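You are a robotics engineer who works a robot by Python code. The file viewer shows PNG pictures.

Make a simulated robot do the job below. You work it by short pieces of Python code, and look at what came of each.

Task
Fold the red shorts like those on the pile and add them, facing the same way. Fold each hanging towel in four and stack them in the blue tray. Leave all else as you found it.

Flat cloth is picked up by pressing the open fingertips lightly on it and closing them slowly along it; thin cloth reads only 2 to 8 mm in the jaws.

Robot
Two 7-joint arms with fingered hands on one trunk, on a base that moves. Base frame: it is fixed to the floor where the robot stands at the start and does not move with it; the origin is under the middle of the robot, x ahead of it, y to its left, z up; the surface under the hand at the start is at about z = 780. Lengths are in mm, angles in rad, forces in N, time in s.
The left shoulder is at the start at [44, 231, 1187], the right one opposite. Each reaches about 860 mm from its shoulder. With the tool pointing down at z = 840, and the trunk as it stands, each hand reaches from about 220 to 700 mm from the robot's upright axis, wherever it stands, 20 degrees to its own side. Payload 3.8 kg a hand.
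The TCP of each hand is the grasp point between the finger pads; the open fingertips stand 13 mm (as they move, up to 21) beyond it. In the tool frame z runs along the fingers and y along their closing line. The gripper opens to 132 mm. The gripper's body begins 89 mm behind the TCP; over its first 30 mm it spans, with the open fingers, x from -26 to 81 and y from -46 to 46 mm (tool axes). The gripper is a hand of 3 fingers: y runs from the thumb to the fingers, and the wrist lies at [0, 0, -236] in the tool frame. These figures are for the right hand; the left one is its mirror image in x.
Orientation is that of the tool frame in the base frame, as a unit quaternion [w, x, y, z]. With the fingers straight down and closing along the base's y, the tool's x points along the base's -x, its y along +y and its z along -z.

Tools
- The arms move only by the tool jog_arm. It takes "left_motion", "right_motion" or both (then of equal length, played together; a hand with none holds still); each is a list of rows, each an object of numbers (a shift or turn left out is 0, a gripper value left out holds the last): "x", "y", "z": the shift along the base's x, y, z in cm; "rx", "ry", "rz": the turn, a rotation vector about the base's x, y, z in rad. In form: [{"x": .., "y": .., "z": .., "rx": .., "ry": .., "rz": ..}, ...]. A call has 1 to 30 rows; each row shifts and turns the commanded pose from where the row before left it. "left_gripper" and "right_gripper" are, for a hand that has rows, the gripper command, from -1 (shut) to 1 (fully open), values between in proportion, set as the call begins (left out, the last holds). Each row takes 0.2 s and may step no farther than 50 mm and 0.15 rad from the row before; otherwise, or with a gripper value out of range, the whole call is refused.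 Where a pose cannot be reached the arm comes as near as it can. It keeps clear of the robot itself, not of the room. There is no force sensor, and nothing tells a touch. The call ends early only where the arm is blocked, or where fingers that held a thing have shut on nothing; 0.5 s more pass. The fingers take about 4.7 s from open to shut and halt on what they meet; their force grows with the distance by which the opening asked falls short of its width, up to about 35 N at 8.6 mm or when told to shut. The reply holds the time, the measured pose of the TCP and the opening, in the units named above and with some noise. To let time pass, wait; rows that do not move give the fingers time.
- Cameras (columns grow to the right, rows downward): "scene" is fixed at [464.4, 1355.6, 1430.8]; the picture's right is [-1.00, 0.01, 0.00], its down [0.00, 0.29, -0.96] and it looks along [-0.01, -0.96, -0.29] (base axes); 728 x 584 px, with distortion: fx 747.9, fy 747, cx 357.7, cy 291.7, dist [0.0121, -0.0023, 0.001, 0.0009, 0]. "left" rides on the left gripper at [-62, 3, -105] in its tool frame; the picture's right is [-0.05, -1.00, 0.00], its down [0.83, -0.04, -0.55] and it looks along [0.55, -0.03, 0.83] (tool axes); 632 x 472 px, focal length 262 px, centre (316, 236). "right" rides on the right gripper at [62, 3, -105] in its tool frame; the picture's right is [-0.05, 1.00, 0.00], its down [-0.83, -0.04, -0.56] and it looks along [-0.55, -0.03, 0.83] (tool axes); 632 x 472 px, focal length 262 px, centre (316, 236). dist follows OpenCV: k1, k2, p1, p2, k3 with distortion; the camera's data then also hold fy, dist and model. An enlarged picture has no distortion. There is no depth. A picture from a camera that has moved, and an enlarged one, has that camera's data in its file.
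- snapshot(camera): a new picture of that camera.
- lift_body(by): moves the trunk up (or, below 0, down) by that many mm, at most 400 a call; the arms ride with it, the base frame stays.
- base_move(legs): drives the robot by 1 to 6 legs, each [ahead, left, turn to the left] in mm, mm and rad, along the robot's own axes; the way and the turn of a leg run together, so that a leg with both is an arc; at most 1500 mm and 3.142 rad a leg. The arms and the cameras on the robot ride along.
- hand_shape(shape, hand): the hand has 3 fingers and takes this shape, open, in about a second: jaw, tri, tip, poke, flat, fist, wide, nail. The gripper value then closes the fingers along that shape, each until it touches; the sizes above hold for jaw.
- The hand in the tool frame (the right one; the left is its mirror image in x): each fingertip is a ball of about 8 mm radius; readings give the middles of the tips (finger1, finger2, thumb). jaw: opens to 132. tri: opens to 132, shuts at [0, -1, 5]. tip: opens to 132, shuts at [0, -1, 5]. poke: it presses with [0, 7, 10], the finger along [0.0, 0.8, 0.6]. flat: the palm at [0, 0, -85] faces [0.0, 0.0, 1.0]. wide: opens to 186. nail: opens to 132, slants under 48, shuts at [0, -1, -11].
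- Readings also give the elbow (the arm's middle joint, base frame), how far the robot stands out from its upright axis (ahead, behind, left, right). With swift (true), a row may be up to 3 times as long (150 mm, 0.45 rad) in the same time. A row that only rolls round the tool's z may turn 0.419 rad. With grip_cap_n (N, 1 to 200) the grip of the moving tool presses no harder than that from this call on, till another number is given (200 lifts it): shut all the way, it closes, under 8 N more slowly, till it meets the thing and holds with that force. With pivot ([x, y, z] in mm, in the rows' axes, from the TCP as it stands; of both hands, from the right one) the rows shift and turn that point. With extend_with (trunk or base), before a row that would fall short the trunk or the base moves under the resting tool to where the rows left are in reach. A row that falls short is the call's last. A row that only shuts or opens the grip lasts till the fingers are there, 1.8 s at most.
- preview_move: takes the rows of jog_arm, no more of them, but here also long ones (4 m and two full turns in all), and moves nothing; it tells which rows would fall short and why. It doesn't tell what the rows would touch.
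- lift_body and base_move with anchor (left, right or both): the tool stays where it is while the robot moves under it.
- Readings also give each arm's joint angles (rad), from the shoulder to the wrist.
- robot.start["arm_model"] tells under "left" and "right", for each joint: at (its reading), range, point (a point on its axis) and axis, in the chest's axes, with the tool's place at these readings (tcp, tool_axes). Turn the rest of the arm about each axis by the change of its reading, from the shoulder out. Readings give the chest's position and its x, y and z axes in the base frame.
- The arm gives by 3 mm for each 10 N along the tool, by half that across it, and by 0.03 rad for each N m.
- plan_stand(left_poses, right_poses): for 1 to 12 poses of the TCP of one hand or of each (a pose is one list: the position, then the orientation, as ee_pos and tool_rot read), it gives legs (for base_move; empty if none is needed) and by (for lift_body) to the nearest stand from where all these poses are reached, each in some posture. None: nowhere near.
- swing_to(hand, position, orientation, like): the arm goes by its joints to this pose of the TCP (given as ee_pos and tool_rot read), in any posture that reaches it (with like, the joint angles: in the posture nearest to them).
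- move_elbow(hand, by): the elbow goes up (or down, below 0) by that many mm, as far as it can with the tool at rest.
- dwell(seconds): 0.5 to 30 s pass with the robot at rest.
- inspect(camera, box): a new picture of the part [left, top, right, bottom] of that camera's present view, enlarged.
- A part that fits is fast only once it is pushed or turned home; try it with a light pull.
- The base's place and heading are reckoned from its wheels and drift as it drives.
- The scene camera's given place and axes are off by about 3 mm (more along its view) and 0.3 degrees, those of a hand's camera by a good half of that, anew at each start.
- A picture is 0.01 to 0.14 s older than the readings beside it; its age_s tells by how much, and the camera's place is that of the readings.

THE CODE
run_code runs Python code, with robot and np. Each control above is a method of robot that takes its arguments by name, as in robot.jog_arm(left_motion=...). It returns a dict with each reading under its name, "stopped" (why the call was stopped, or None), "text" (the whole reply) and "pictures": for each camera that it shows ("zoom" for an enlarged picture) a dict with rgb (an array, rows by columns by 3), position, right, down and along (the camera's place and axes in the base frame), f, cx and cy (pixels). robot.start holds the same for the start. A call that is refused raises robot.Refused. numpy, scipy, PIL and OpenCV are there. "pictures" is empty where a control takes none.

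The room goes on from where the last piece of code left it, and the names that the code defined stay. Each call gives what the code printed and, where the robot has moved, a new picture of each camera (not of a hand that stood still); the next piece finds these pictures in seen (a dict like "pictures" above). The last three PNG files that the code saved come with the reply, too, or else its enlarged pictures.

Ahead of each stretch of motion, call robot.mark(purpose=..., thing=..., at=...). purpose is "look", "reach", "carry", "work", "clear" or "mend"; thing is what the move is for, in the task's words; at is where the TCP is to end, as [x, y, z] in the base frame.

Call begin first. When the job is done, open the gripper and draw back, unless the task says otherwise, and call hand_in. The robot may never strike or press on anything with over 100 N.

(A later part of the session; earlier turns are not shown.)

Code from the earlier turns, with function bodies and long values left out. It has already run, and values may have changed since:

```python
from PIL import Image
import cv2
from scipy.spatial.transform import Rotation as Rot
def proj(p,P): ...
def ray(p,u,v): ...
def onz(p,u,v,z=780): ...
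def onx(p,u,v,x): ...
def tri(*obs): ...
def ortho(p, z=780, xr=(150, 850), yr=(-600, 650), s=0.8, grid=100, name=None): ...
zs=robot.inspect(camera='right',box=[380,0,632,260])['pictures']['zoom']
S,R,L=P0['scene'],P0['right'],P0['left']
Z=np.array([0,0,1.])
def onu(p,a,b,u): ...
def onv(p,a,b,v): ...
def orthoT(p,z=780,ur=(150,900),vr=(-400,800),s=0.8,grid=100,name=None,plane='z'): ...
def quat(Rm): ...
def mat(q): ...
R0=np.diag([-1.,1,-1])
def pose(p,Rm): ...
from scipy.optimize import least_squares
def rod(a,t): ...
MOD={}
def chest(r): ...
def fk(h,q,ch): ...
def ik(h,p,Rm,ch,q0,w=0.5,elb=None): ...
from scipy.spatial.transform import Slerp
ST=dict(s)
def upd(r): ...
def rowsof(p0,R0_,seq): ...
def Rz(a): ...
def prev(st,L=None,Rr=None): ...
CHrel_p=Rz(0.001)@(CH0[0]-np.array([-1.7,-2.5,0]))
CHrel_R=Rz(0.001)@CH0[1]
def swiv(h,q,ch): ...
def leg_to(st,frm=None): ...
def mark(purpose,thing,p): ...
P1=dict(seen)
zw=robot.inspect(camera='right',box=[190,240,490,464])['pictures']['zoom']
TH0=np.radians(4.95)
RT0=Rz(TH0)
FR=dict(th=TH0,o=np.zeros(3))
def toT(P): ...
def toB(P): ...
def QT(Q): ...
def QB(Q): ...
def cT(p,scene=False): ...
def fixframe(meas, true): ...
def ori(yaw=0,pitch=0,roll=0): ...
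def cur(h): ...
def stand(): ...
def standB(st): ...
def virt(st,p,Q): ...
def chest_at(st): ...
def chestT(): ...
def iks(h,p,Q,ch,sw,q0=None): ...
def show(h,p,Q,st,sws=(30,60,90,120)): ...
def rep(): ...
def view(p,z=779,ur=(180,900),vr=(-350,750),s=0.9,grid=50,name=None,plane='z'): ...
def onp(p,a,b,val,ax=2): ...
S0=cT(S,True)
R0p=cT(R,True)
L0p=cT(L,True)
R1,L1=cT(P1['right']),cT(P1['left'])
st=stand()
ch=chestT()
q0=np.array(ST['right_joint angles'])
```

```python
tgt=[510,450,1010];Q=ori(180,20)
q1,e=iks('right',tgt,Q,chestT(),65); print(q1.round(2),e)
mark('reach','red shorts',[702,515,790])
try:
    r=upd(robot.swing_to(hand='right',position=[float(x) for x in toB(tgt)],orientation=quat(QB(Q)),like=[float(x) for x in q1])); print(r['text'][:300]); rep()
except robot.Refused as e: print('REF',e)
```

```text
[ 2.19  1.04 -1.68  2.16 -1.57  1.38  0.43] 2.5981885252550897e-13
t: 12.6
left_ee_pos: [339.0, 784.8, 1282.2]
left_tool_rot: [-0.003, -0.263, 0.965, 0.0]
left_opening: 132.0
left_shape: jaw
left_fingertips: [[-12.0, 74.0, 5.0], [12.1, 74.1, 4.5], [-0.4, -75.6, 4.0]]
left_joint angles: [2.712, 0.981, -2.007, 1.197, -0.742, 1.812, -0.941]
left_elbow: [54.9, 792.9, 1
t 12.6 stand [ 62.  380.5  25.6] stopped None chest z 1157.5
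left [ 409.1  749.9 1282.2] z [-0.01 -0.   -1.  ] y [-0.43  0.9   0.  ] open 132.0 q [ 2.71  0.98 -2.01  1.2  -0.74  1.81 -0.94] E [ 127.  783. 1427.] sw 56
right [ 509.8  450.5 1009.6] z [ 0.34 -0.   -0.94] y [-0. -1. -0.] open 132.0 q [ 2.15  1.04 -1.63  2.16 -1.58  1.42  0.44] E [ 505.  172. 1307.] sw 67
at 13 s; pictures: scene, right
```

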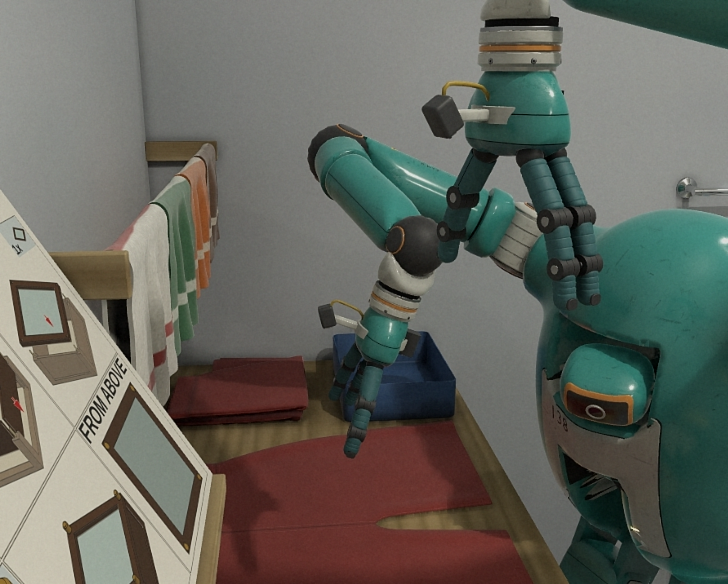

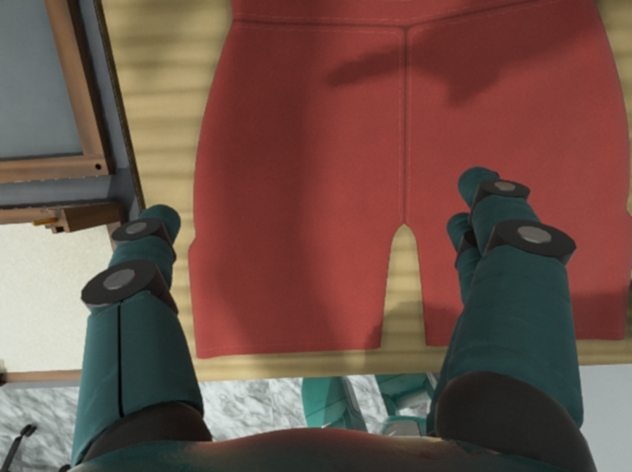

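```python
from scipy.interpolate import PchipInterpolator, CubicSpline
from scipy.spatial.transform import RotationSpline
CMD={}
def sync(*hs):
    for h in hs or ('left','right'): CMD[h]=cur(h)
def curve(start,wps,knots):
    P=np.array([start[0]]+[w[0] for w in wps],float); Qs=Rot.from_matrix(np.array([start[1]]+[w[1] for w in wps]))
    if len(P)==2:
        sl=Slerp(knots,Qs); return (lambda t:P[0]+np.outer(t,P[1]-P[0])),sl
    return PchipInterpolator(knots,P),Slerp(knots,Qs)
def plan(L=None,Rr=None,step=40,rstep=0.13,n=None,ease=0.5):
    W={h:w for h,w in(('left',L),('right',Rr)) if w}
    m=len(next(iter(W.values()))); seg=np.zeros(m)+1e-3
    for h,w in W.items():
        pts=[CMD[h]]+list(w)
        for i in range(m):
            seg[i]=max(seg[i],np.linalg.norm(np.array(pts[i+1][0],float)-np.array(pts[i][0],float))/step,Rot.from_matrix(pts[i+1][1]@pts[i][1].T).magnitude()/rstep)
    kn=np.concatenate([[0],np.cumsum(seg)])/seg.sum(); kn[-1]=1
    N=n or max(1,int(np.ceil(seg.sum())))
    while True:
        w=np.ones(N)
        if N>=4: w[0]=w[-1]=ease
        if N>=8: w[1]=w[-2]=(1+ease)/2
        t=np.clip(np.cumsum(w)/w.sum(),0,1); out={}; ok=True
        for h,wp in W.items():
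            f,g=curve(CMD[h],wp,kn); seq=list(zip(f(t),g(t).as_matrix())); out[h]=seq
            a=[CMD[h]]+seq
            for i in range(N):
                if np.linalg.norm(a[i+1][0]-a[i][0])>min(49,step*1.2) or Rot.from_matrix(a[i+1][1]@a[i][1].T).magnitude()>min(0.148,rstep*1.15): ok=False
        if ok: return out
        N+=1
def torows(h,seq,start=None):
    p0,Q0=start or CMD[h]; return rowsof(toB(p0),QB(Q0),[(toB(p),QB(Q)) for p,Q in seq])
def pv(pl):
    N=len(next(iter(pl.values()))); k=int(np.ceil(N/30))
    kw={h+'_motion':torows(h,seq[(N-1)%k::k]) for h,seq in pl.items()}
    t=robot.preview_move(**kw)['text']; return '%d rows: '%N+' | '.join(l for l in t.split('\n') if 'fingertips at' not in l)
def gv(o): return float(np.clip(o/66-1,-1,1))
LAST={}
def run(pl,gl=None,gr=None,**kw):
    N=len(next(iter(pl.values()))); k=int(np.ceil(N/30)); c=int(np.ceil(N/k))
    for i in range(0,N,c):
        a={h+'_motion':torows(h,seq[i:i+c]) for h,seq in pl.items()}
        if i==0:
            if gl is not None: a['left_gripper']=gv(gl)
            if gr is not None: a['right_gripper']=gv(gr)
        r=upd(robot.jog_arm(**a,**kw)); LAST['r']=r
        for h,seq in pl.items(): CMD[h]=(np.array(seq[i:i+c][-1][0],float),seq[i:i+c][-1][1])
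        extra=[l for l in r['text'].split('\n') if ':' not in l or 'short' in l or 'block' in l]
        if extra: print('NOTE',extra)
        if r['stopped']: print('STOPPED',r['stopped']); sync(*pl.keys()); return r
    return r
def lag():
    for h in('left','right'): print(h,'lag',(cur(h)[0]-CMD[h][0]).round(1),'rot',Rot.from_matrix(cur(h)[1]@CMD[h][1].T).as_rotvec().round(3),'open',ST[h+'_opening'],'tips',ST[h+'_fingertips'])
def pics():
    return {k:cT(p,k=='scene') for k,p in seen.items()}
def zoom(cam,box): return cT(robot.inspect(camera=cam,box=box)['pictures']['zoom'],cam=='scene')
R2=cT(seen['right'])
sync()
pl=plan(L=[([335,640,960],ori(5)),([310,614,840],ori(0))],Rr=[([640,490,900],ori(180,25)),([700,503,835],ori(180,17))])
print(pv(pl))
if 'every row' in pv(pl):
    r=run(pl,gl=42,gr=42); rep(); lag()
```

```text
12 rows: every row is in reach
t 15.5 stand [ 62.1 380.4  25.6] stopped None chest z 1155.4
left [310.3 613.8 840.2] z [ 0.  0. -1.] y [-0.  1.  0.] open 41.6 q [ 2.21  0.77 -2.18  2.26 -1.64  0.74 -0.21] E [ 240.  802. 1297.] sw 45
right [700.4 502.7 836. ] z [ 0.29 -0.   -0.96] y [ 0. -1.  0.] open 42.6 q [ 1.77  0.74 -1.72  1.28 -1.7   1.11 -0.13] E [ 532.  244. 1174.] sw 67
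left lag [ 0.3 -0.2  0.2] rot [ 0.002 -0.     0.002] open 41.6 tips [[-12.3, 29.3, 5.0], [11.6, 28.7, 4.9], [0.0, -29.6, 4.2]]
right lag [ 0.4 -0.3  1. ] rot [-0.004 -0.002  0.005] open 42.6 tips [[12.6, 27.9, 5.2], [-11.9, 27.8, 5.7], [-0.4, -29.8, 4.0]]
at 15 s; pictures: scene, right, left
```

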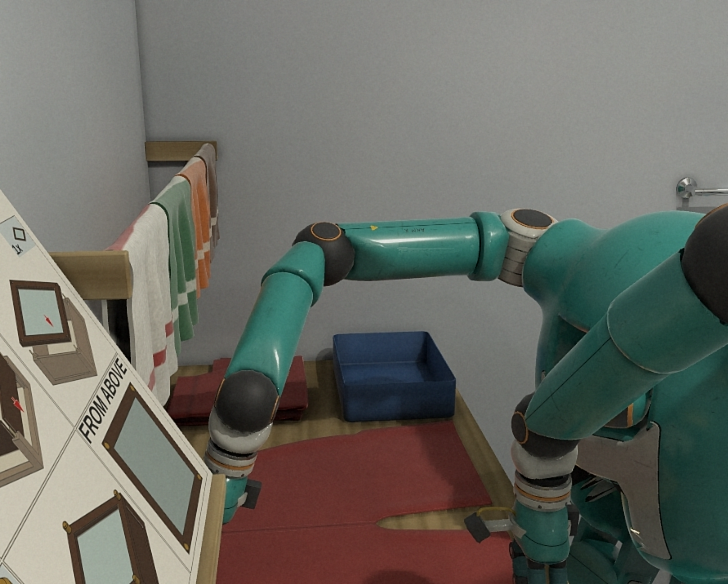

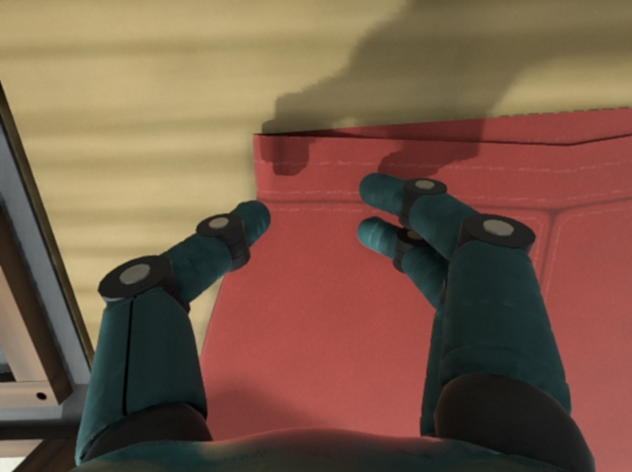

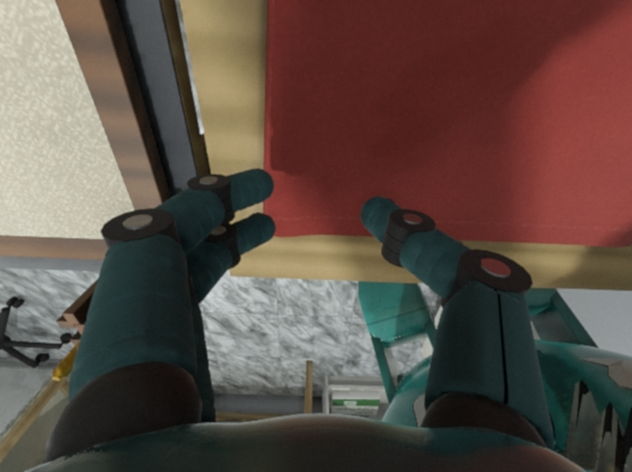

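```python
P2=pics(); R3,L3=P2['right'],P2['left']
z1=zoom('right',[220,100,380,220]); z2=zoom('left',[220,150,380,270])
print('waistL',tri((R3,254,134),(R1,316,214)))
print('seam',tri((R3,554,210),(R2,407,29)),tri((R3,554,210),(R2,407,29),(R1,248,164),(L1,568,66)))
print('band end',tri((R3,258,200),(R2,233,20)))
print('hemL',tri((L3,273,236),(R2,198,358),(R1,477,15),(L1,324,176)),tri((L3,273,236),(R2,198,358)))
a=view(R3,779,ur=(620,800),vr=(420,600),s=3,grid=20); b=view(L3,779,ur=(200,380),vr=(530,710),s=3,grid=20)
Image.fromarray(np.hstack([a,b])).save('a.png');Image.fromarray(z1['rgb']).save('b.png');Image.fromarray(z2['rgb']).save('c.png')
```

```text
waistL (array([743.454, 538.59 , 786.803]), [0.0, 0.0])
seam (array([686.733, 339.248, 775.005]), [0.6, 0.6]) (array([687.083, 340.227, 776.317]), [0.8, 1.2, 0.5, 1.1])
band end (array([703.555, 539.47 , 784.507]), [1.5, 1.5])
hemL (array([265.664, 647.768, 785.241]), [4.8, 2.1, 0.7, 5.1]) (array([272.501, 641.35 , 797.803]), [0.3, 0.3])
at 15 s; pictures: a.png, b.png, c.png
```

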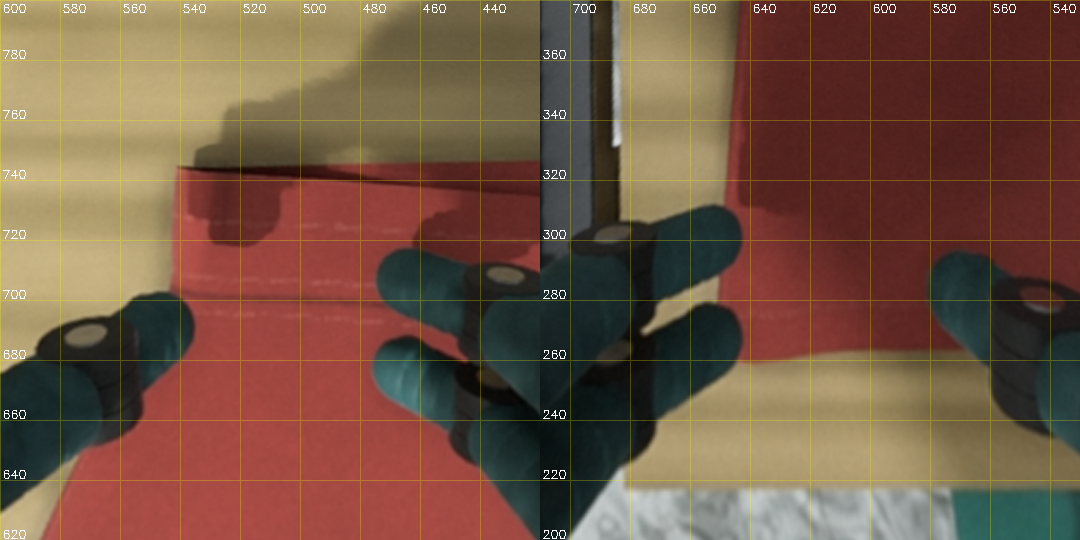

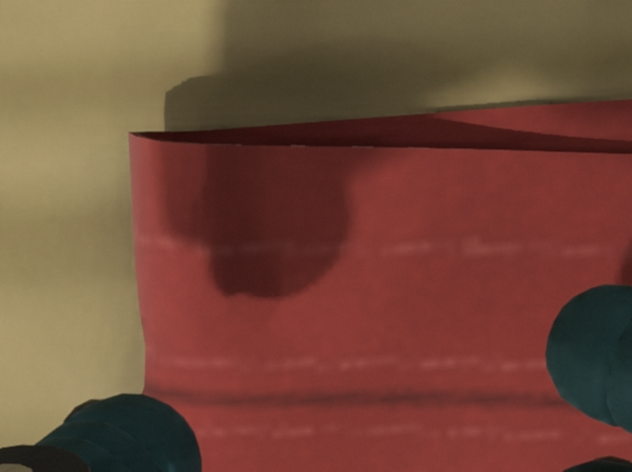

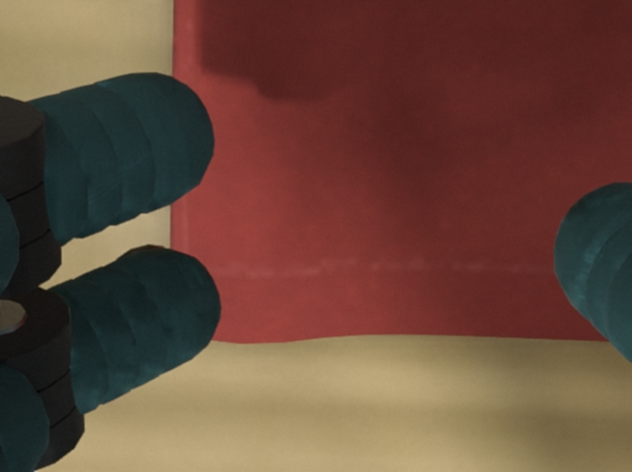

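```python
def woodmask(p):
    hsv=cv2.cvtColor(p['rgb'],cv2.COLOR_RGB2HSV).astype(int)
    return (hsv[...,0]>=15)&(hsv[...,0]<=32)&(hsv[...,1]>55)&(hsv[...,2]>70)
def edge_u(p,z,vs,u0,u1,first=True):
    m=woodmask(p).astype(np.float32); out=[]
    us=np.arange(u0,u1,0.5 if u1>u0 else -0.5)
    for v in vs:
        uv=proj(p,np.stack([us,np.full(us.size,v),np.full(us.size,z)],1)).astype(np.float32)
        a=cv2.remap(m,uv[:,:1].copy(),uv[:,1:].copy(),cv2.INTER_LINEAR).ravel()
        i=np.argmax(a>0.5); out.append(us[i] if a[i]>0.5 and i>0 else np.nan)
    return np.array(out)
vs=[100,200,300,400,450,500,550,600,650]
print(vs)
for n,p in dict(L0=L0p,S0=S0,L1=L1,R2=R2,L3=L3).items():
    print(n,p['position'].round(),edge_u(p,775,vs,200,260))
for n,p in dict(R0=R0p,R1=R1).items():
    print(n,p['position'].round(),edge_u(p,775,[-200,0]+vs,890,820))
view(R2,776,ur=(180,760),vr=(0,760),s=1.2,name='a.png');
```

```text
[100, 200, 300, 400, 450, 500, 550, 600, 650]
L0 [ 548.  139. 1386.] [222.5 227.  225.  226.  222.  224.5 238.5   nan   nan]
S0 [ 580. 1310. 1431.] [229.  227.5 226.  225.5 223.5   nan   nan   nan   nan]
L1 [ 464.  779. 1386.] [  nan 226.  224.  221.  219.5 221.5 219.5 214.5 219.5]
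R2 [ 531.  448. 1129.] [  nan   nan 216.  216.5 214.5 214.5 214.5 212.5 212.5]
L3 [371. 618. 944.] [  nan   nan   nan 215.  245.    nan 214.  215.  213.5]
R0 [ 344. -164. 1387.] [842.  858.  857.5   nan   nan   nan 822.  852.5 853.  853.    nan]
R1 [ 442.  414. 1387.] [  nan 863.5 863.5 861.5 858.  857.  854.5 855.  852.5 854.5 852.5]
at 15 s; pictures: a.png
```

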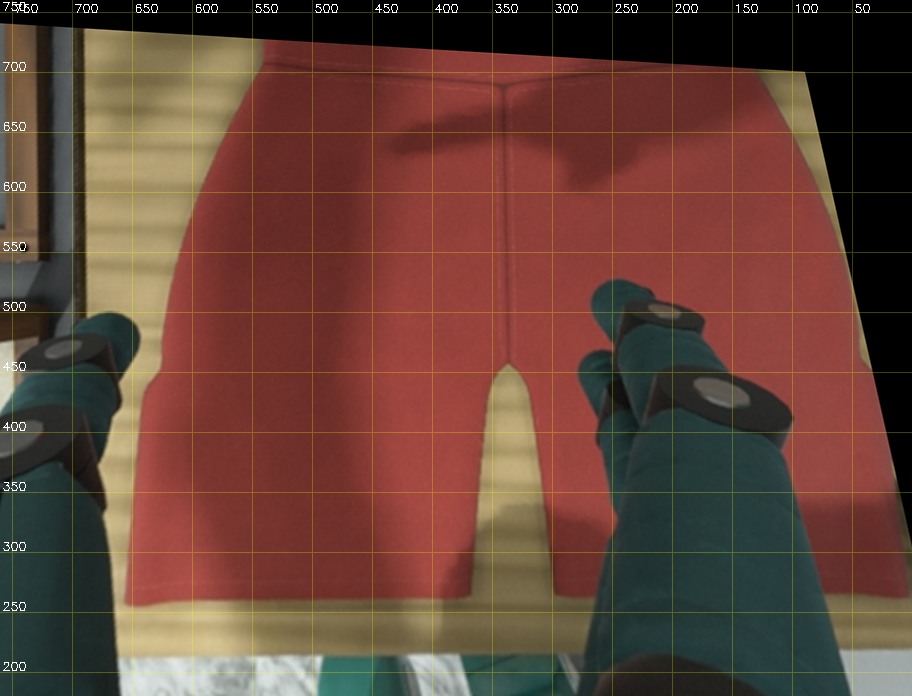

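```python
pl=plan(L=[([301,610,800],ori(0,0,1))],Rr=[([703,502,800],ori(180,6,-2))],step=14,rstep=0.07)
print(pv(pl)); r=run(pl); rep(); lag()
```

```text
3 rows: every row is in reach
t 16.6 stand [ 62.1 380.5  25.6] stopped None chest z 1157.7
left [301.3 609.8 800.2] z [ 0.    0.01 -1.  ] y [-0.    1.    0.01] open 41.6 q [ 2.1   0.69 -2.22  2.23 -1.82  0.73 -0.06] E [ 259.  794. 1266.] sw 45
right [703.  502.6 800.3] z [ 0.1  -0.04 -0.99] y [ 0.   -1.    0.04] open 42.6 q [ 1.67  0.6  -1.65  0.91 -1.48  1.2  -0.45] E [ 521.  277. 1135.] sw 70
left lag [ 0.3 -0.2  0.2] rot [-0.006 -0.003  0.002] open 41.6 tips [[-12.3, 29.3, 5.0], [11.6, 28.7, 4.9], [0.0, -29.6, 4.2]]
right lag [-0.   0.6  0.3] rot [-0.002  0.002  0.002] open 42.6 tips [[12.6, 27.9, 5.2], [-11.9, 27.8, 5.7], [-0.4, -29.8, 4.0]]
at 17 s; pictures: scene, right, left
```

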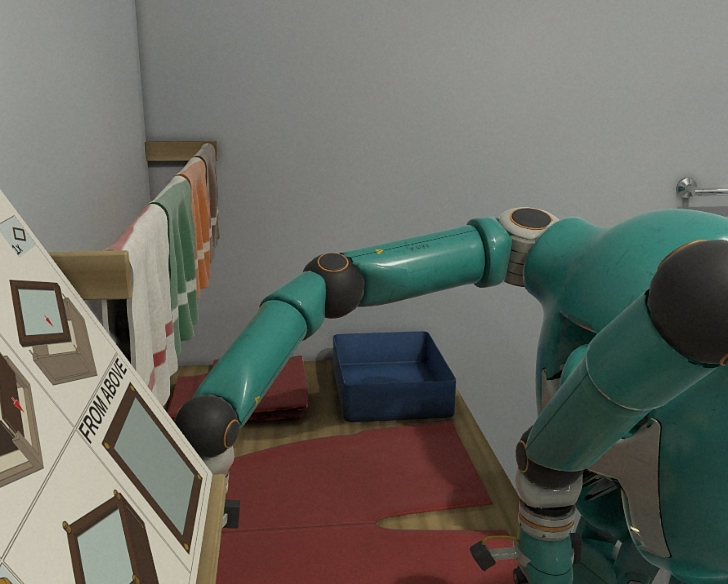

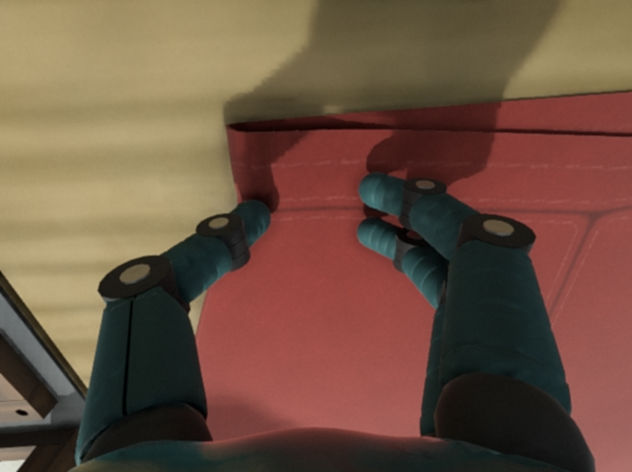

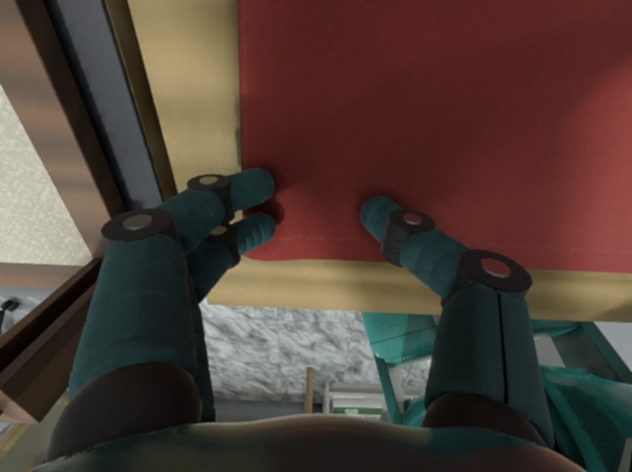

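```python
P3=pics(); R4,L4=P3['right'],P3['left']
print('seam',tri((R3,554,210),(R4,593,213)))
print('waistL',tri((R3,254,134),(R4,228,124)))
for z in (770,775,780,785,790):
    print(z,edge_u(L3,z,[420,560,600,640],190,240),edge_u(L4,z,[420,560,600,640],190,240))
def sweep(p,q,ur,vr,zs):
    out=[]
    for z in zs:
        a=cv2.cvtColor(view(p,z,ur,vr,s=1.5,grid=0),cv2.COLOR_RGB2GRAY).astype(np.float32); b=cv2.cvtColor(view(q,z,ur,vr,s=1.5,grid=0),cv2.COLOR_RGB2GRAY).astype(np.float32)
        a=cv2.GaussianBlur(a,(0,0),1)-cv2.GaussianBlur(a,(0,0),6); b=cv2.GaussianBlur(b,(0,0),1)-cv2.GaussianBlur(b,(0,0),6)
        out.append((a*b).sum()/np.sqrt((a*a).sum()*(b*b).sum()))
    i=int(np.argmax(out)); return zs[i],round(float(out[i]),2)
zs_=np.arange(764,796,1.)
print('R seam area',sweep(R3,R4,(660,750),(325,370),zs_),'R wood',sweep(R3,R4,(700,790),(560,640),zs_),'L hem',sweep(L3,L4,(200,285),(440,490),zs_),'L wood edge',sweep(L3,L4,(320,400),(660,690),zs_))
z1=zoom('right',[210,110,400,252]); z2=zoom('left',[210,140,400,282])
```

```text
seam (array([686.397, 341.616, 776.318]), [0.5, 0.5])
waistL (array([744.18 , 540.352, 779.244]), [0.1, 0.1])
770 [224.5 210.  210.  210.5] [207.5 207.5 208.  207.5]
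775 [222.  214.5 215.  215. ] [213.5 213.  213.5 213. ]
780 [218.5 219.5 219.5 219.5] [219.  219.  219.5 219. ]
785 [223.5 224.  224.  224. ] [224.  225.  225.5 225. ]
790 [228.5 227.5 229.  228.5] [231.5 231.  231.  230.5]
R seam area (np.float64(777.0), 0.25) R wood (np.float64(785.0), 0.32) L hem (np.float64(787.0), 0.14) L wood edge (np.float64(772.0), 0.38)
at 17 s; pictures: 110_zoom.png, 111_zoom.png
```

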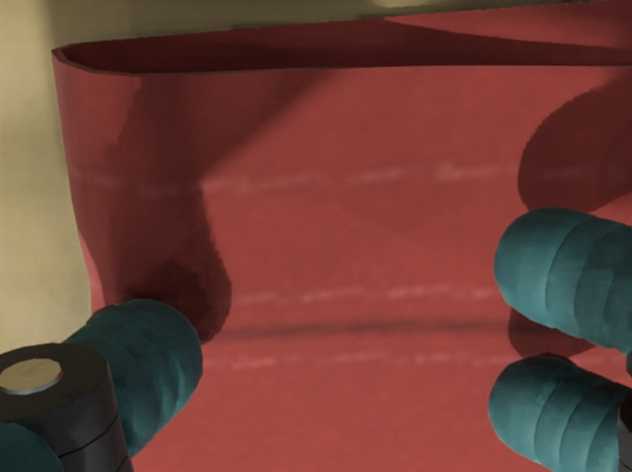

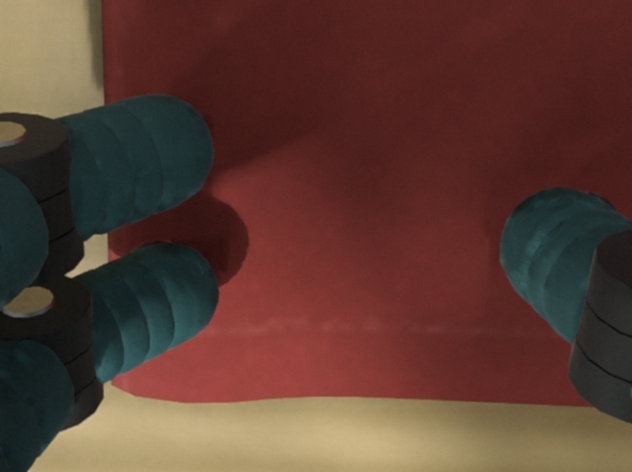

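```python
pl=plan(L=[([301,610,791.5],ori(0,0,1))],Rr=[([703,502,789.5],ori(180,6,-2))],step=6,n=2)
r=run(pl); rep(); lag()
```

```text
t 17.5 stand [ 62.  380.5  25.6] stopped None chest z 1158.0
left [301.1 609.2 794.4] z [ 0.    0.01 -1.  ] y [-0.    1.    0.01] open 42.2 q [ 2.08  0.68 -2.22  2.22 -1.84  0.73 -0.05] E [ 260.  795. 1260.] sw 45
right [702.9 502.2 791.9] z [ 0.11 -0.03 -0.99] y [ 0.   -1.    0.03] open 42.9 q [ 1.66  0.59 -1.66  0.9  -1.49  1.18 -0.46] E [ 519.  279. 1129.] sw 70
left lag [ 0.1 -0.8  2.9] rot [-0.008 -0.004  0.002] open 42.2 tips [[-12.3, 29.3, 5.0], [11.6, 28.7, 4.9], [0.3, -29.3, 4.3]]
right lag [-0.1  0.2  2.4] rot [-0.    -0.004  0.001] open 42.9 tips [[11.1, 29.0, 4.3], [-11.8, 28.8, 5.0], [-0.4, -29.8, 4.0]]
at 17 s; pictures: scene, right, left
```

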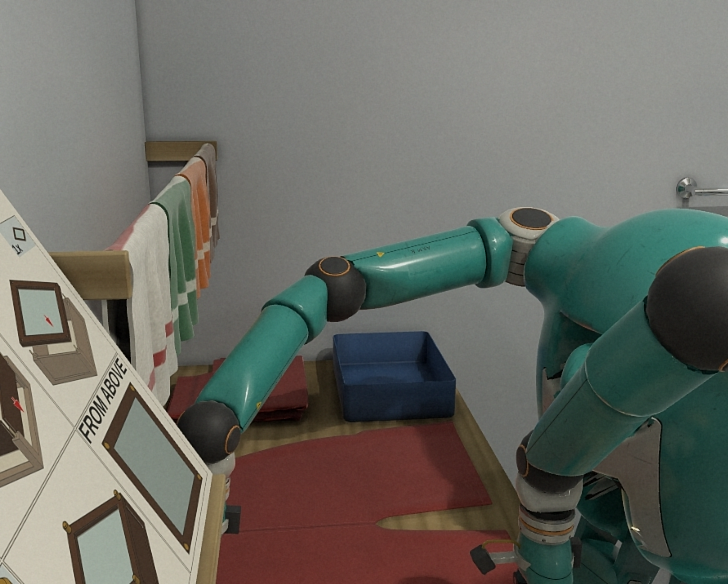

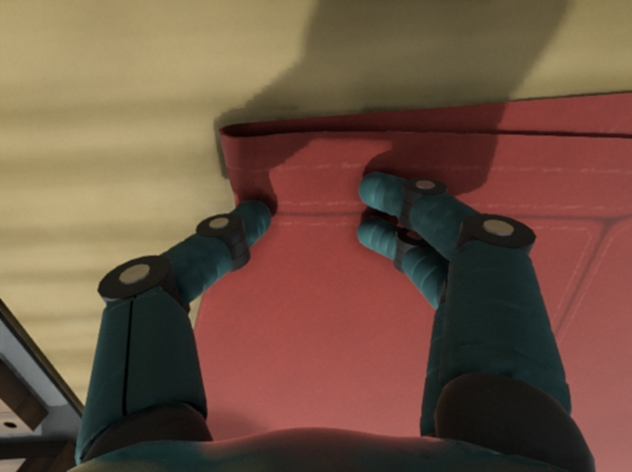

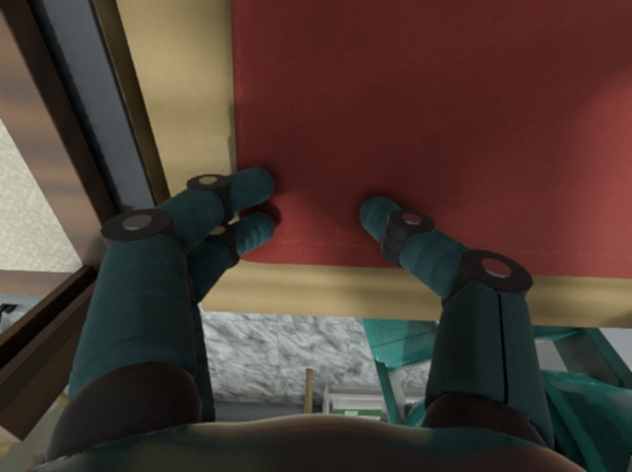

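```python
def grip(gl=None,gr=None,n=1,**kw):
    a={}
    if gl is not None: a['left_motion']=[{}]*n; a['left_gripper']=gv(gl)
    if gr is not None: a['right_motion']=[{}]*n; a['right_gripper']=gv(gr)
    r=upd(robot.jog_arm(**a,**kw)); LAST['r']=r
    extra=[l for l in r['text'].split('\n') if ':' not in l or 'short' in l or 'block' in l]
    print(extra,r['stopped']); return r
mark('work','red shorts',[301,610,792])
r=grip(0,0); rep(); lag()
```

```text
[] None
t 20.4 stand [ 62.1 380.5  25.6] stopped None chest z 1157.6
left [301.6 609.6 793.6] z [ 0.    0.02 -1.  ] y [-0.    1.    0.02] open 7.3 q [ 2.08  0.68 -2.22  2.22 -1.83  0.73 -0.05] E [ 262.  794. 1260.] sw 45
right [702.5 502.2 791.6] z [ 0.11 -0.04 -0.99] y [ 0.   -1.    0.04] open 6.6 q [ 1.66  0.59 -1.66  0.9  -1.49  1.18 -0.45] E [ 519.  279. 1129.] sw 70
left lag [ 0.6 -0.4  2.1] rot [-0.001 -0.001  0.002] open 7.3 tips [[-12.4, -3.3, 4.1], [12.3, -1.7, 3.6], [0.0, -16.3, 1.0]]
right lag [-0.5  0.2  2.1] rot [-0.004 -0.002  0.002] open 6.6 tips [[12.7, 5.0, 4.9], [-11.7, 7.7, 2.7], [-0.3, -10.4, 1.9]]
at 20 s; pictures: scene, right, left
```

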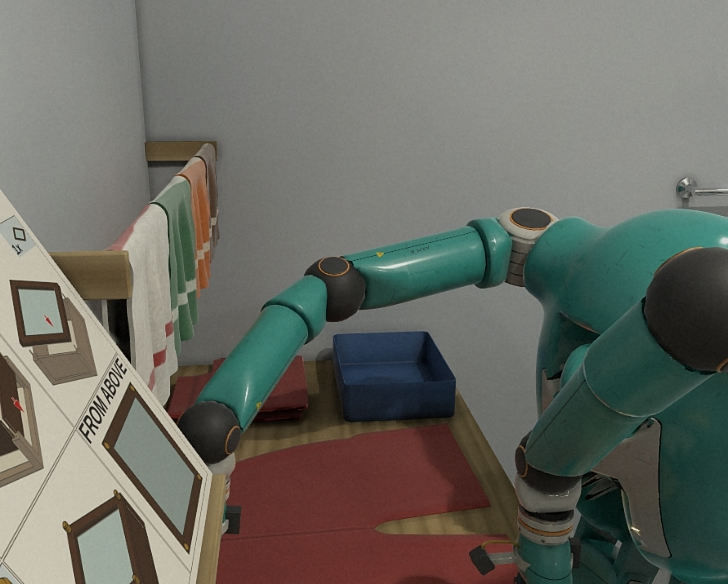

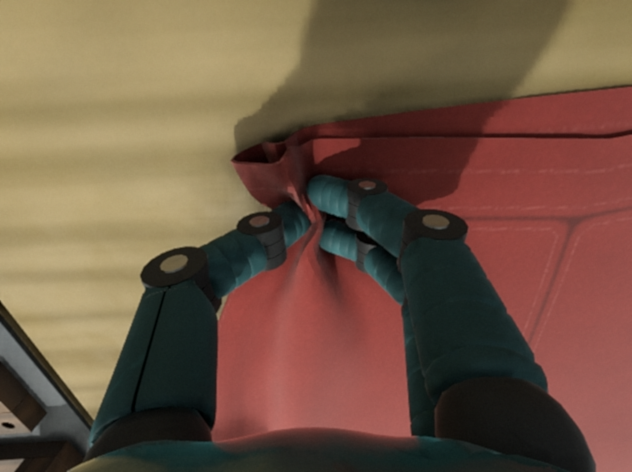

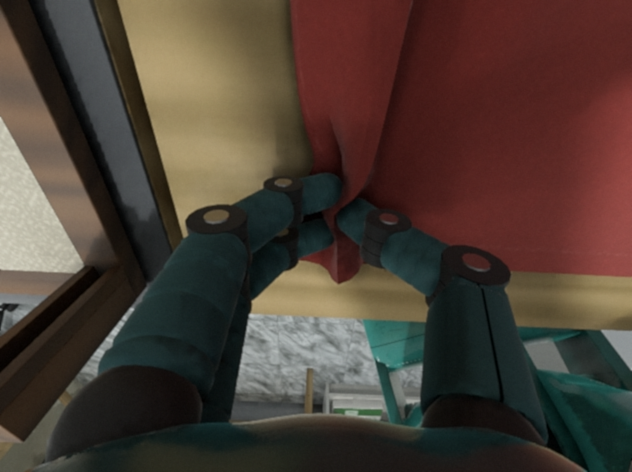

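```python
P4=pics()
zs4=zoom('scene',[200,400,540,584])
a=view(zs4,778,ur=(200,780),vr=(-20,560),s=1.4,name='a.png'); 
b=view(cT(robot.start['pictures']['scene'],True),778,ur=(200,780),vr=(-20,560),s=1.4,name='b.png')
print(onp(P4['right'],571,220,777))
```

```text
[686.693 363.405 777.   ]
at 20 s; pictures: a.png, b.png
```

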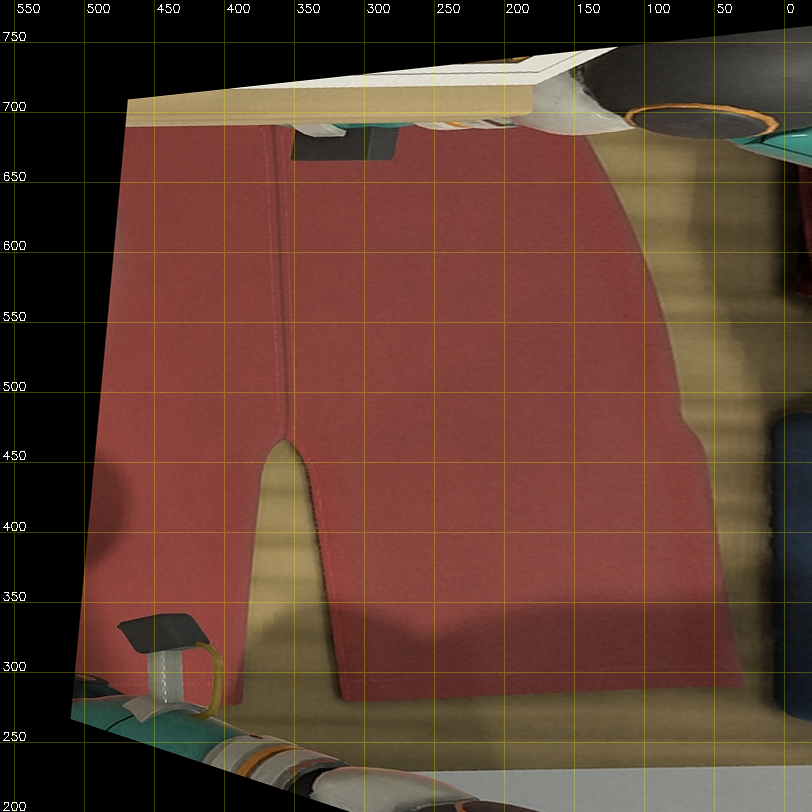

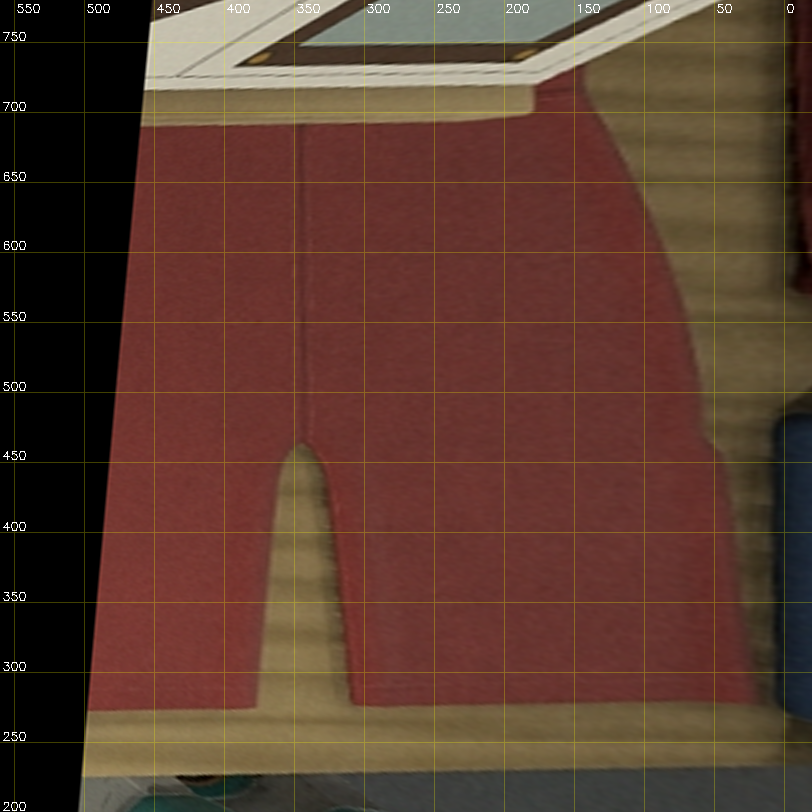

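```python
st2=(62,178,25.6)
print(prev(st2,L=[([322,318,925],ori(0,-5,5)),([328,200,900],ori(0,-3,5)),([330,115,835],ori(0,0,5)),([330,91,805],ori(0,0,5))],
   Rr=[([700,260,848],ori(180,22,10)),([708,245,835],ori(180,22,20)),([714,235,818],ori(180,20,30)),([718,230,805],ori(180,20,35))]))
pl=plan(L=[([304,598,845],ori(0,0,2)),([322,520,925],ori(0,-5,5))],Rr=[([701,492,820],ori(180,14,2)),([700,462,848],ori(180,22,10))],step=25)
print(pv(pl))
mark('work','red shorts',[330,91,805])
if 'every row' in pv(pl):
    r=run(pl); rep(); lag()
```

```text
every row is in reach
8 rows: every row is in reach
t 22.5 stand [ 62.1 380.4  25.6] stopped None chest z 1157.9
left [322.3 519.9 925.3] z [-0.09  0.09 -0.99] y [0.   1.   0.09] open 5.9 q [ 2.36  0.56 -1.91  2.11 -1.17  0.98 -0.27] E [ 263.  721. 1343.] sw 47
right [699.7 462.1 849. ] z [ 0.38  0.16 -0.91] y [ 0.01 -0.99 -0.17] open 5.0 q [ 1.75  0.98 -1.75  1.6  -1.9   0.92  0.08] E [ 533.  167. 1194.] sw 66
left lag [ 0.3 -0.1  0.3] rot [ 0.003  0.003 -0.003] open 5.9 tips [[-11.9, -3.6, 3.5], [11.6, -3.2, 1.6], [-0.1, -15.8, 0.8]]
right lag [-0.3  0.1  1. ] rot [-0.003 -0.002  0.005] open 5.0 tips [[12.5, 4.0, 4.9], [-12.1, 5.6, 2.3], [-0.4, -9.2, 1.9]]
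at 23 s; pictures: scene, right, left
```

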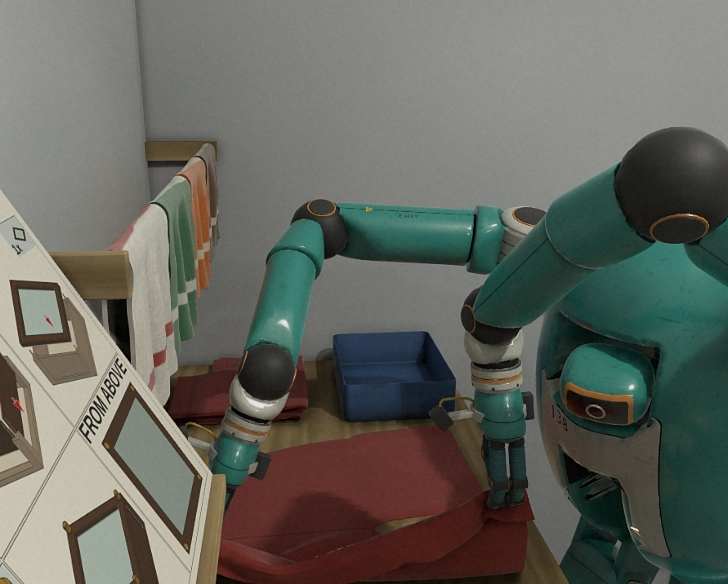

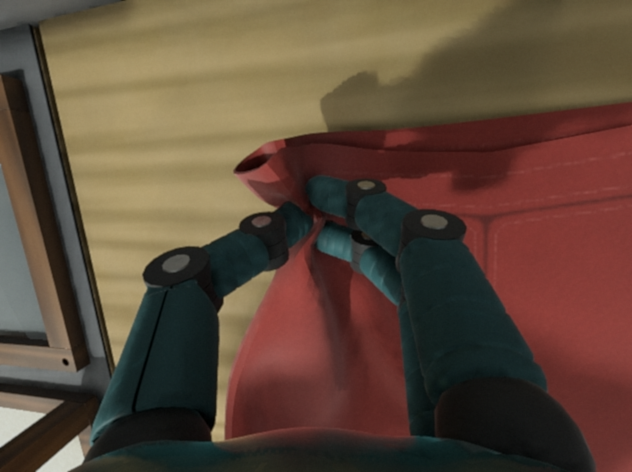

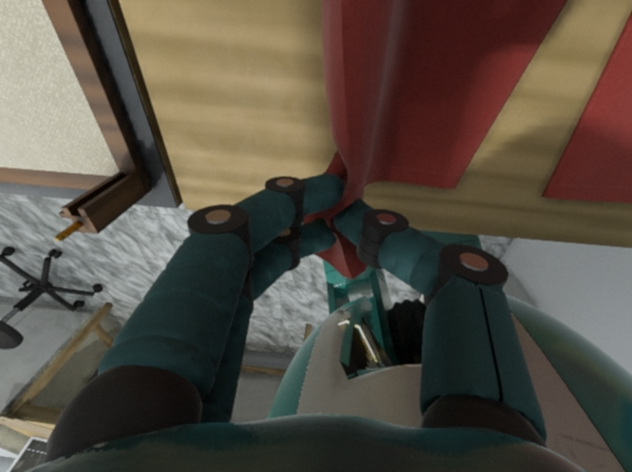

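```python
st=stand()
r=upd(robot.base_move(legs=[leg_to((st[0],st[1]-203,st[2]))])); print(r['stopped']); sync(); rep()
```

```text
None
t 25.1 stand [ 60.  173.8  25.6] stopped None chest z 1157.9
left [322.4 319.4 925.1] z [-0.09  0.09 -0.99] y [0.01 1.   0.09] open 5.9 q [ 2.36  0.56 -1.91  2.12 -1.17  0.98 -0.27] E [ 263.  521. 1343.] sw 47
right [699.9 260.8 848.5] z [ 0.37  0.16 -0.91] y [ 0.   -0.99 -0.17] open 5.0 q [ 1.75  0.98 -1.75  1.59 -1.9   0.92  0.08] E [ 532.  -35. 1194.] sw 66
at 25 s; pictures: scene, right, left
```

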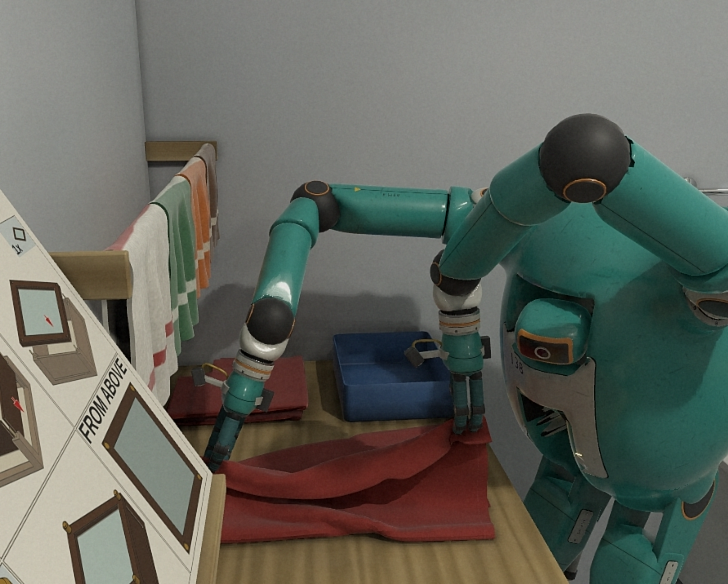

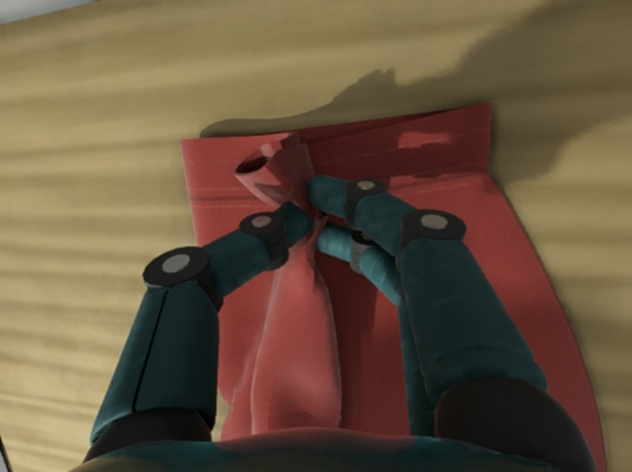

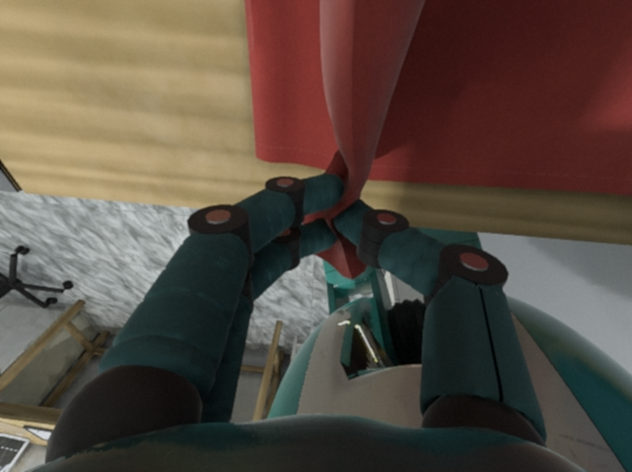

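```python
P5=pics()
a=view(P5['right'],779,ur=(450,880),vr=(0,450),s=1.5,name='a.png')
a=view(P5['left'],781,ur=(190,520),vr=(-20,480),s=1.5,name='b.png')
zs5=zoom('scene',[200,400,520,560]); Image.fromarray(zs5['rgb']).save('c.png')
print(onp(P5['right'],490,102,779),onp(P5['right'],182,140,783),onp(P5['right'],488,173,779))
```

```text
[759.585 163.367 779.   ] [752.393 371.846 783.   ] [717.762 161.185 779.   ]
at 26 s; pictures: a.png, b.png, c.png
```

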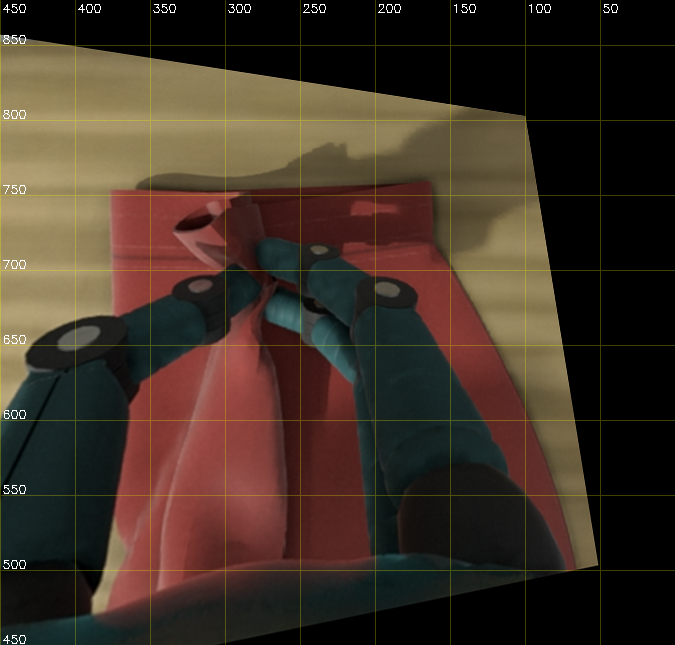

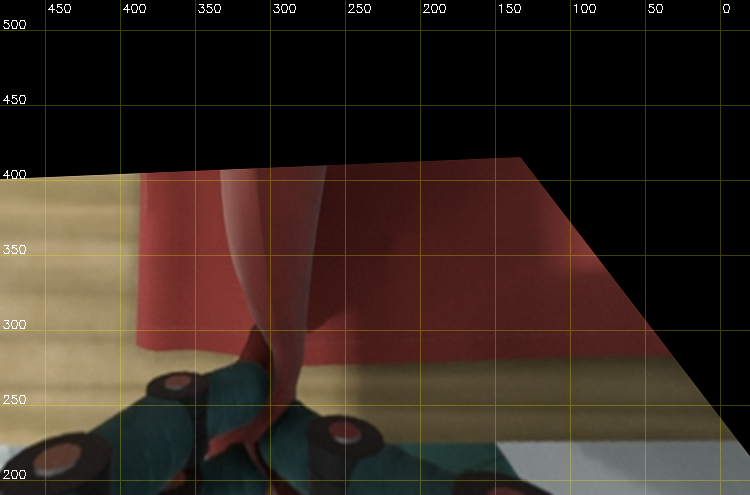

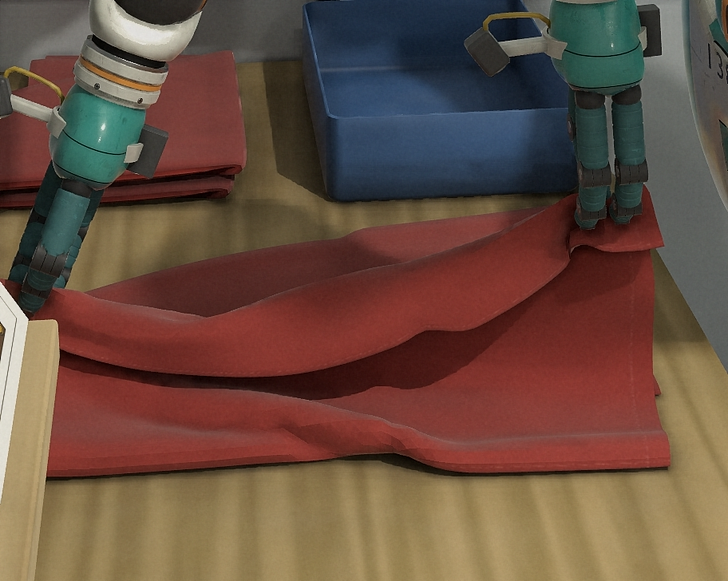

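```python
pl=plan(L=[([324,200,895],ori(0,-3,8)),([323,120,840],ori(0,0,12)),([322,88,808],ori(0,0,15))],
   Rr=[([708,245,835],ori(180,22,20)),([714,233,820],ori(180,18,30)),([718,222,806],ori(180,15,38))],step=30)
print(pv(pl))
if 'every row' in pv(pl):
    r=run(pl); rep(); lag()
    zs6=zoom('scene',[200,400,520,560])
```

```text
10 rows: every row is in reach
t 28.2 stand [ 59.9 173.4  25.6] stopped None chest z 1158.4
left [324.6  87.7 808.6] z [ 0.    0.27 -0.96] y [-0.01  0.96  0.27] open 5.9 q [ 2.35 -0.37 -1.83  1.35 -1.12  1.12 -0.03] E [ 287.  255. 1223.] sw 44
right [716.1 219.2 805.3] z [ 0.25  0.59 -0.76] y [ 0.   -0.79 -0.61] open 5.0 q [ 1.4   1.2  -1.61  1.52 -1.4   0.32 -0.54] E [ 510. -131. 1141.] sw 66
left lag [ 2.6 -0.3  0.6] rot [ 0.009 -0.007  0.008] open 5.9 tips [[-11.8, -2.7, 3.2], [11.6, -3.2, 1.6], [-0.1, -15.8, 0.8]]
right lag [-1.9 -2.8 -0.7] rot [-0.002  0.003  0.003] open 5.0 tips [[12.5, 4.0, 4.9], [-12.1, 5.6, 2.3], [0.4, -7.8, 0.6]]
at 28 s; pictures: scene, right, left, 128_zoom.png
```

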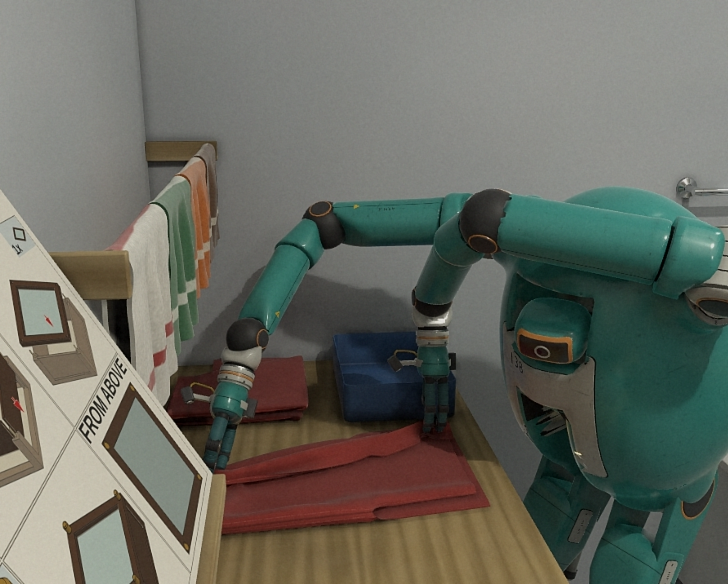

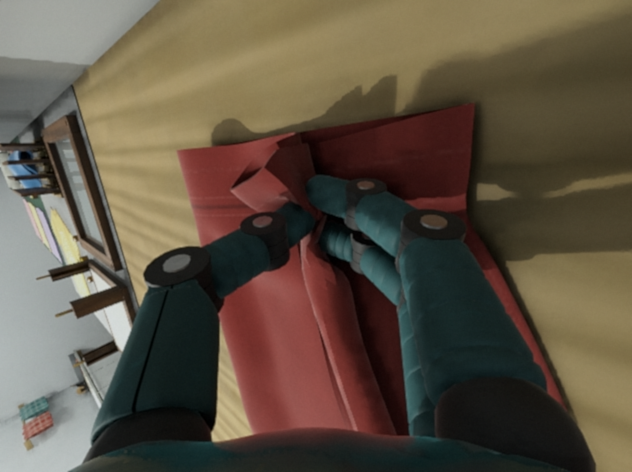

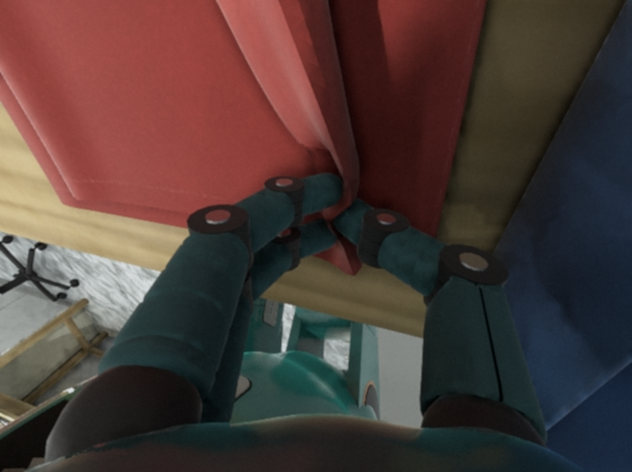

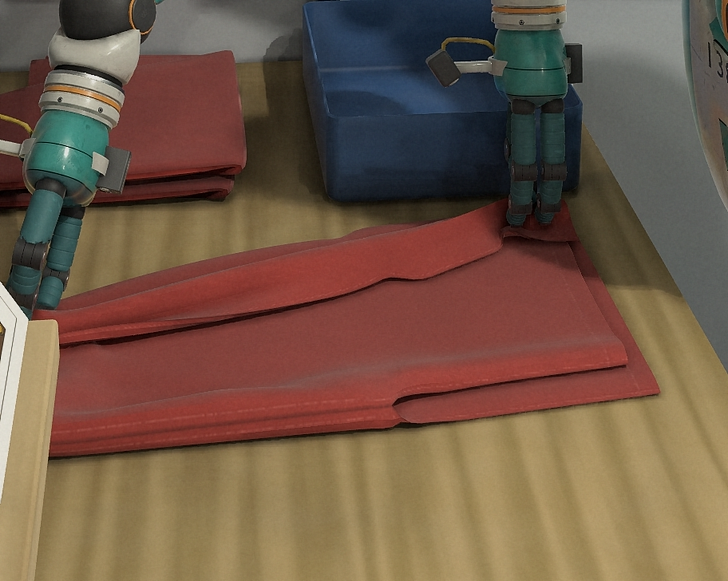

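```python
P6=pics()
a=view(zs6,783,ur=(230,780),vr=(-20,420),s=1.4,name='a.png')
a=view(P6['left'],784,ur=(220,450),vr=(-20,400),s=2,name='b.png')
a=view(P6['right'],781,ur=(560,800),vr=(60,420),s=2,name='c.png')
print('top inner hem',tri((zs6,627,364),(P6['left'],66,206)),'low inner hem',tri((zs6,660,393),(P6['left'],62,208)))
print('lip corner',tri((zs6,580,240),(P6['left'],356,274)))
```

```text
top inner hem (array([291.158, 284.297, 785.625]), [6.9, 6.9]) low inner hem (array([276.536, 309.962, 776.168]), [3.9, 3.9])
lip corner (array([275.936,  67.123, 768.859]), [8.2, 8.2])
at 28 s; pictures: a.png, b.png, c.png
```

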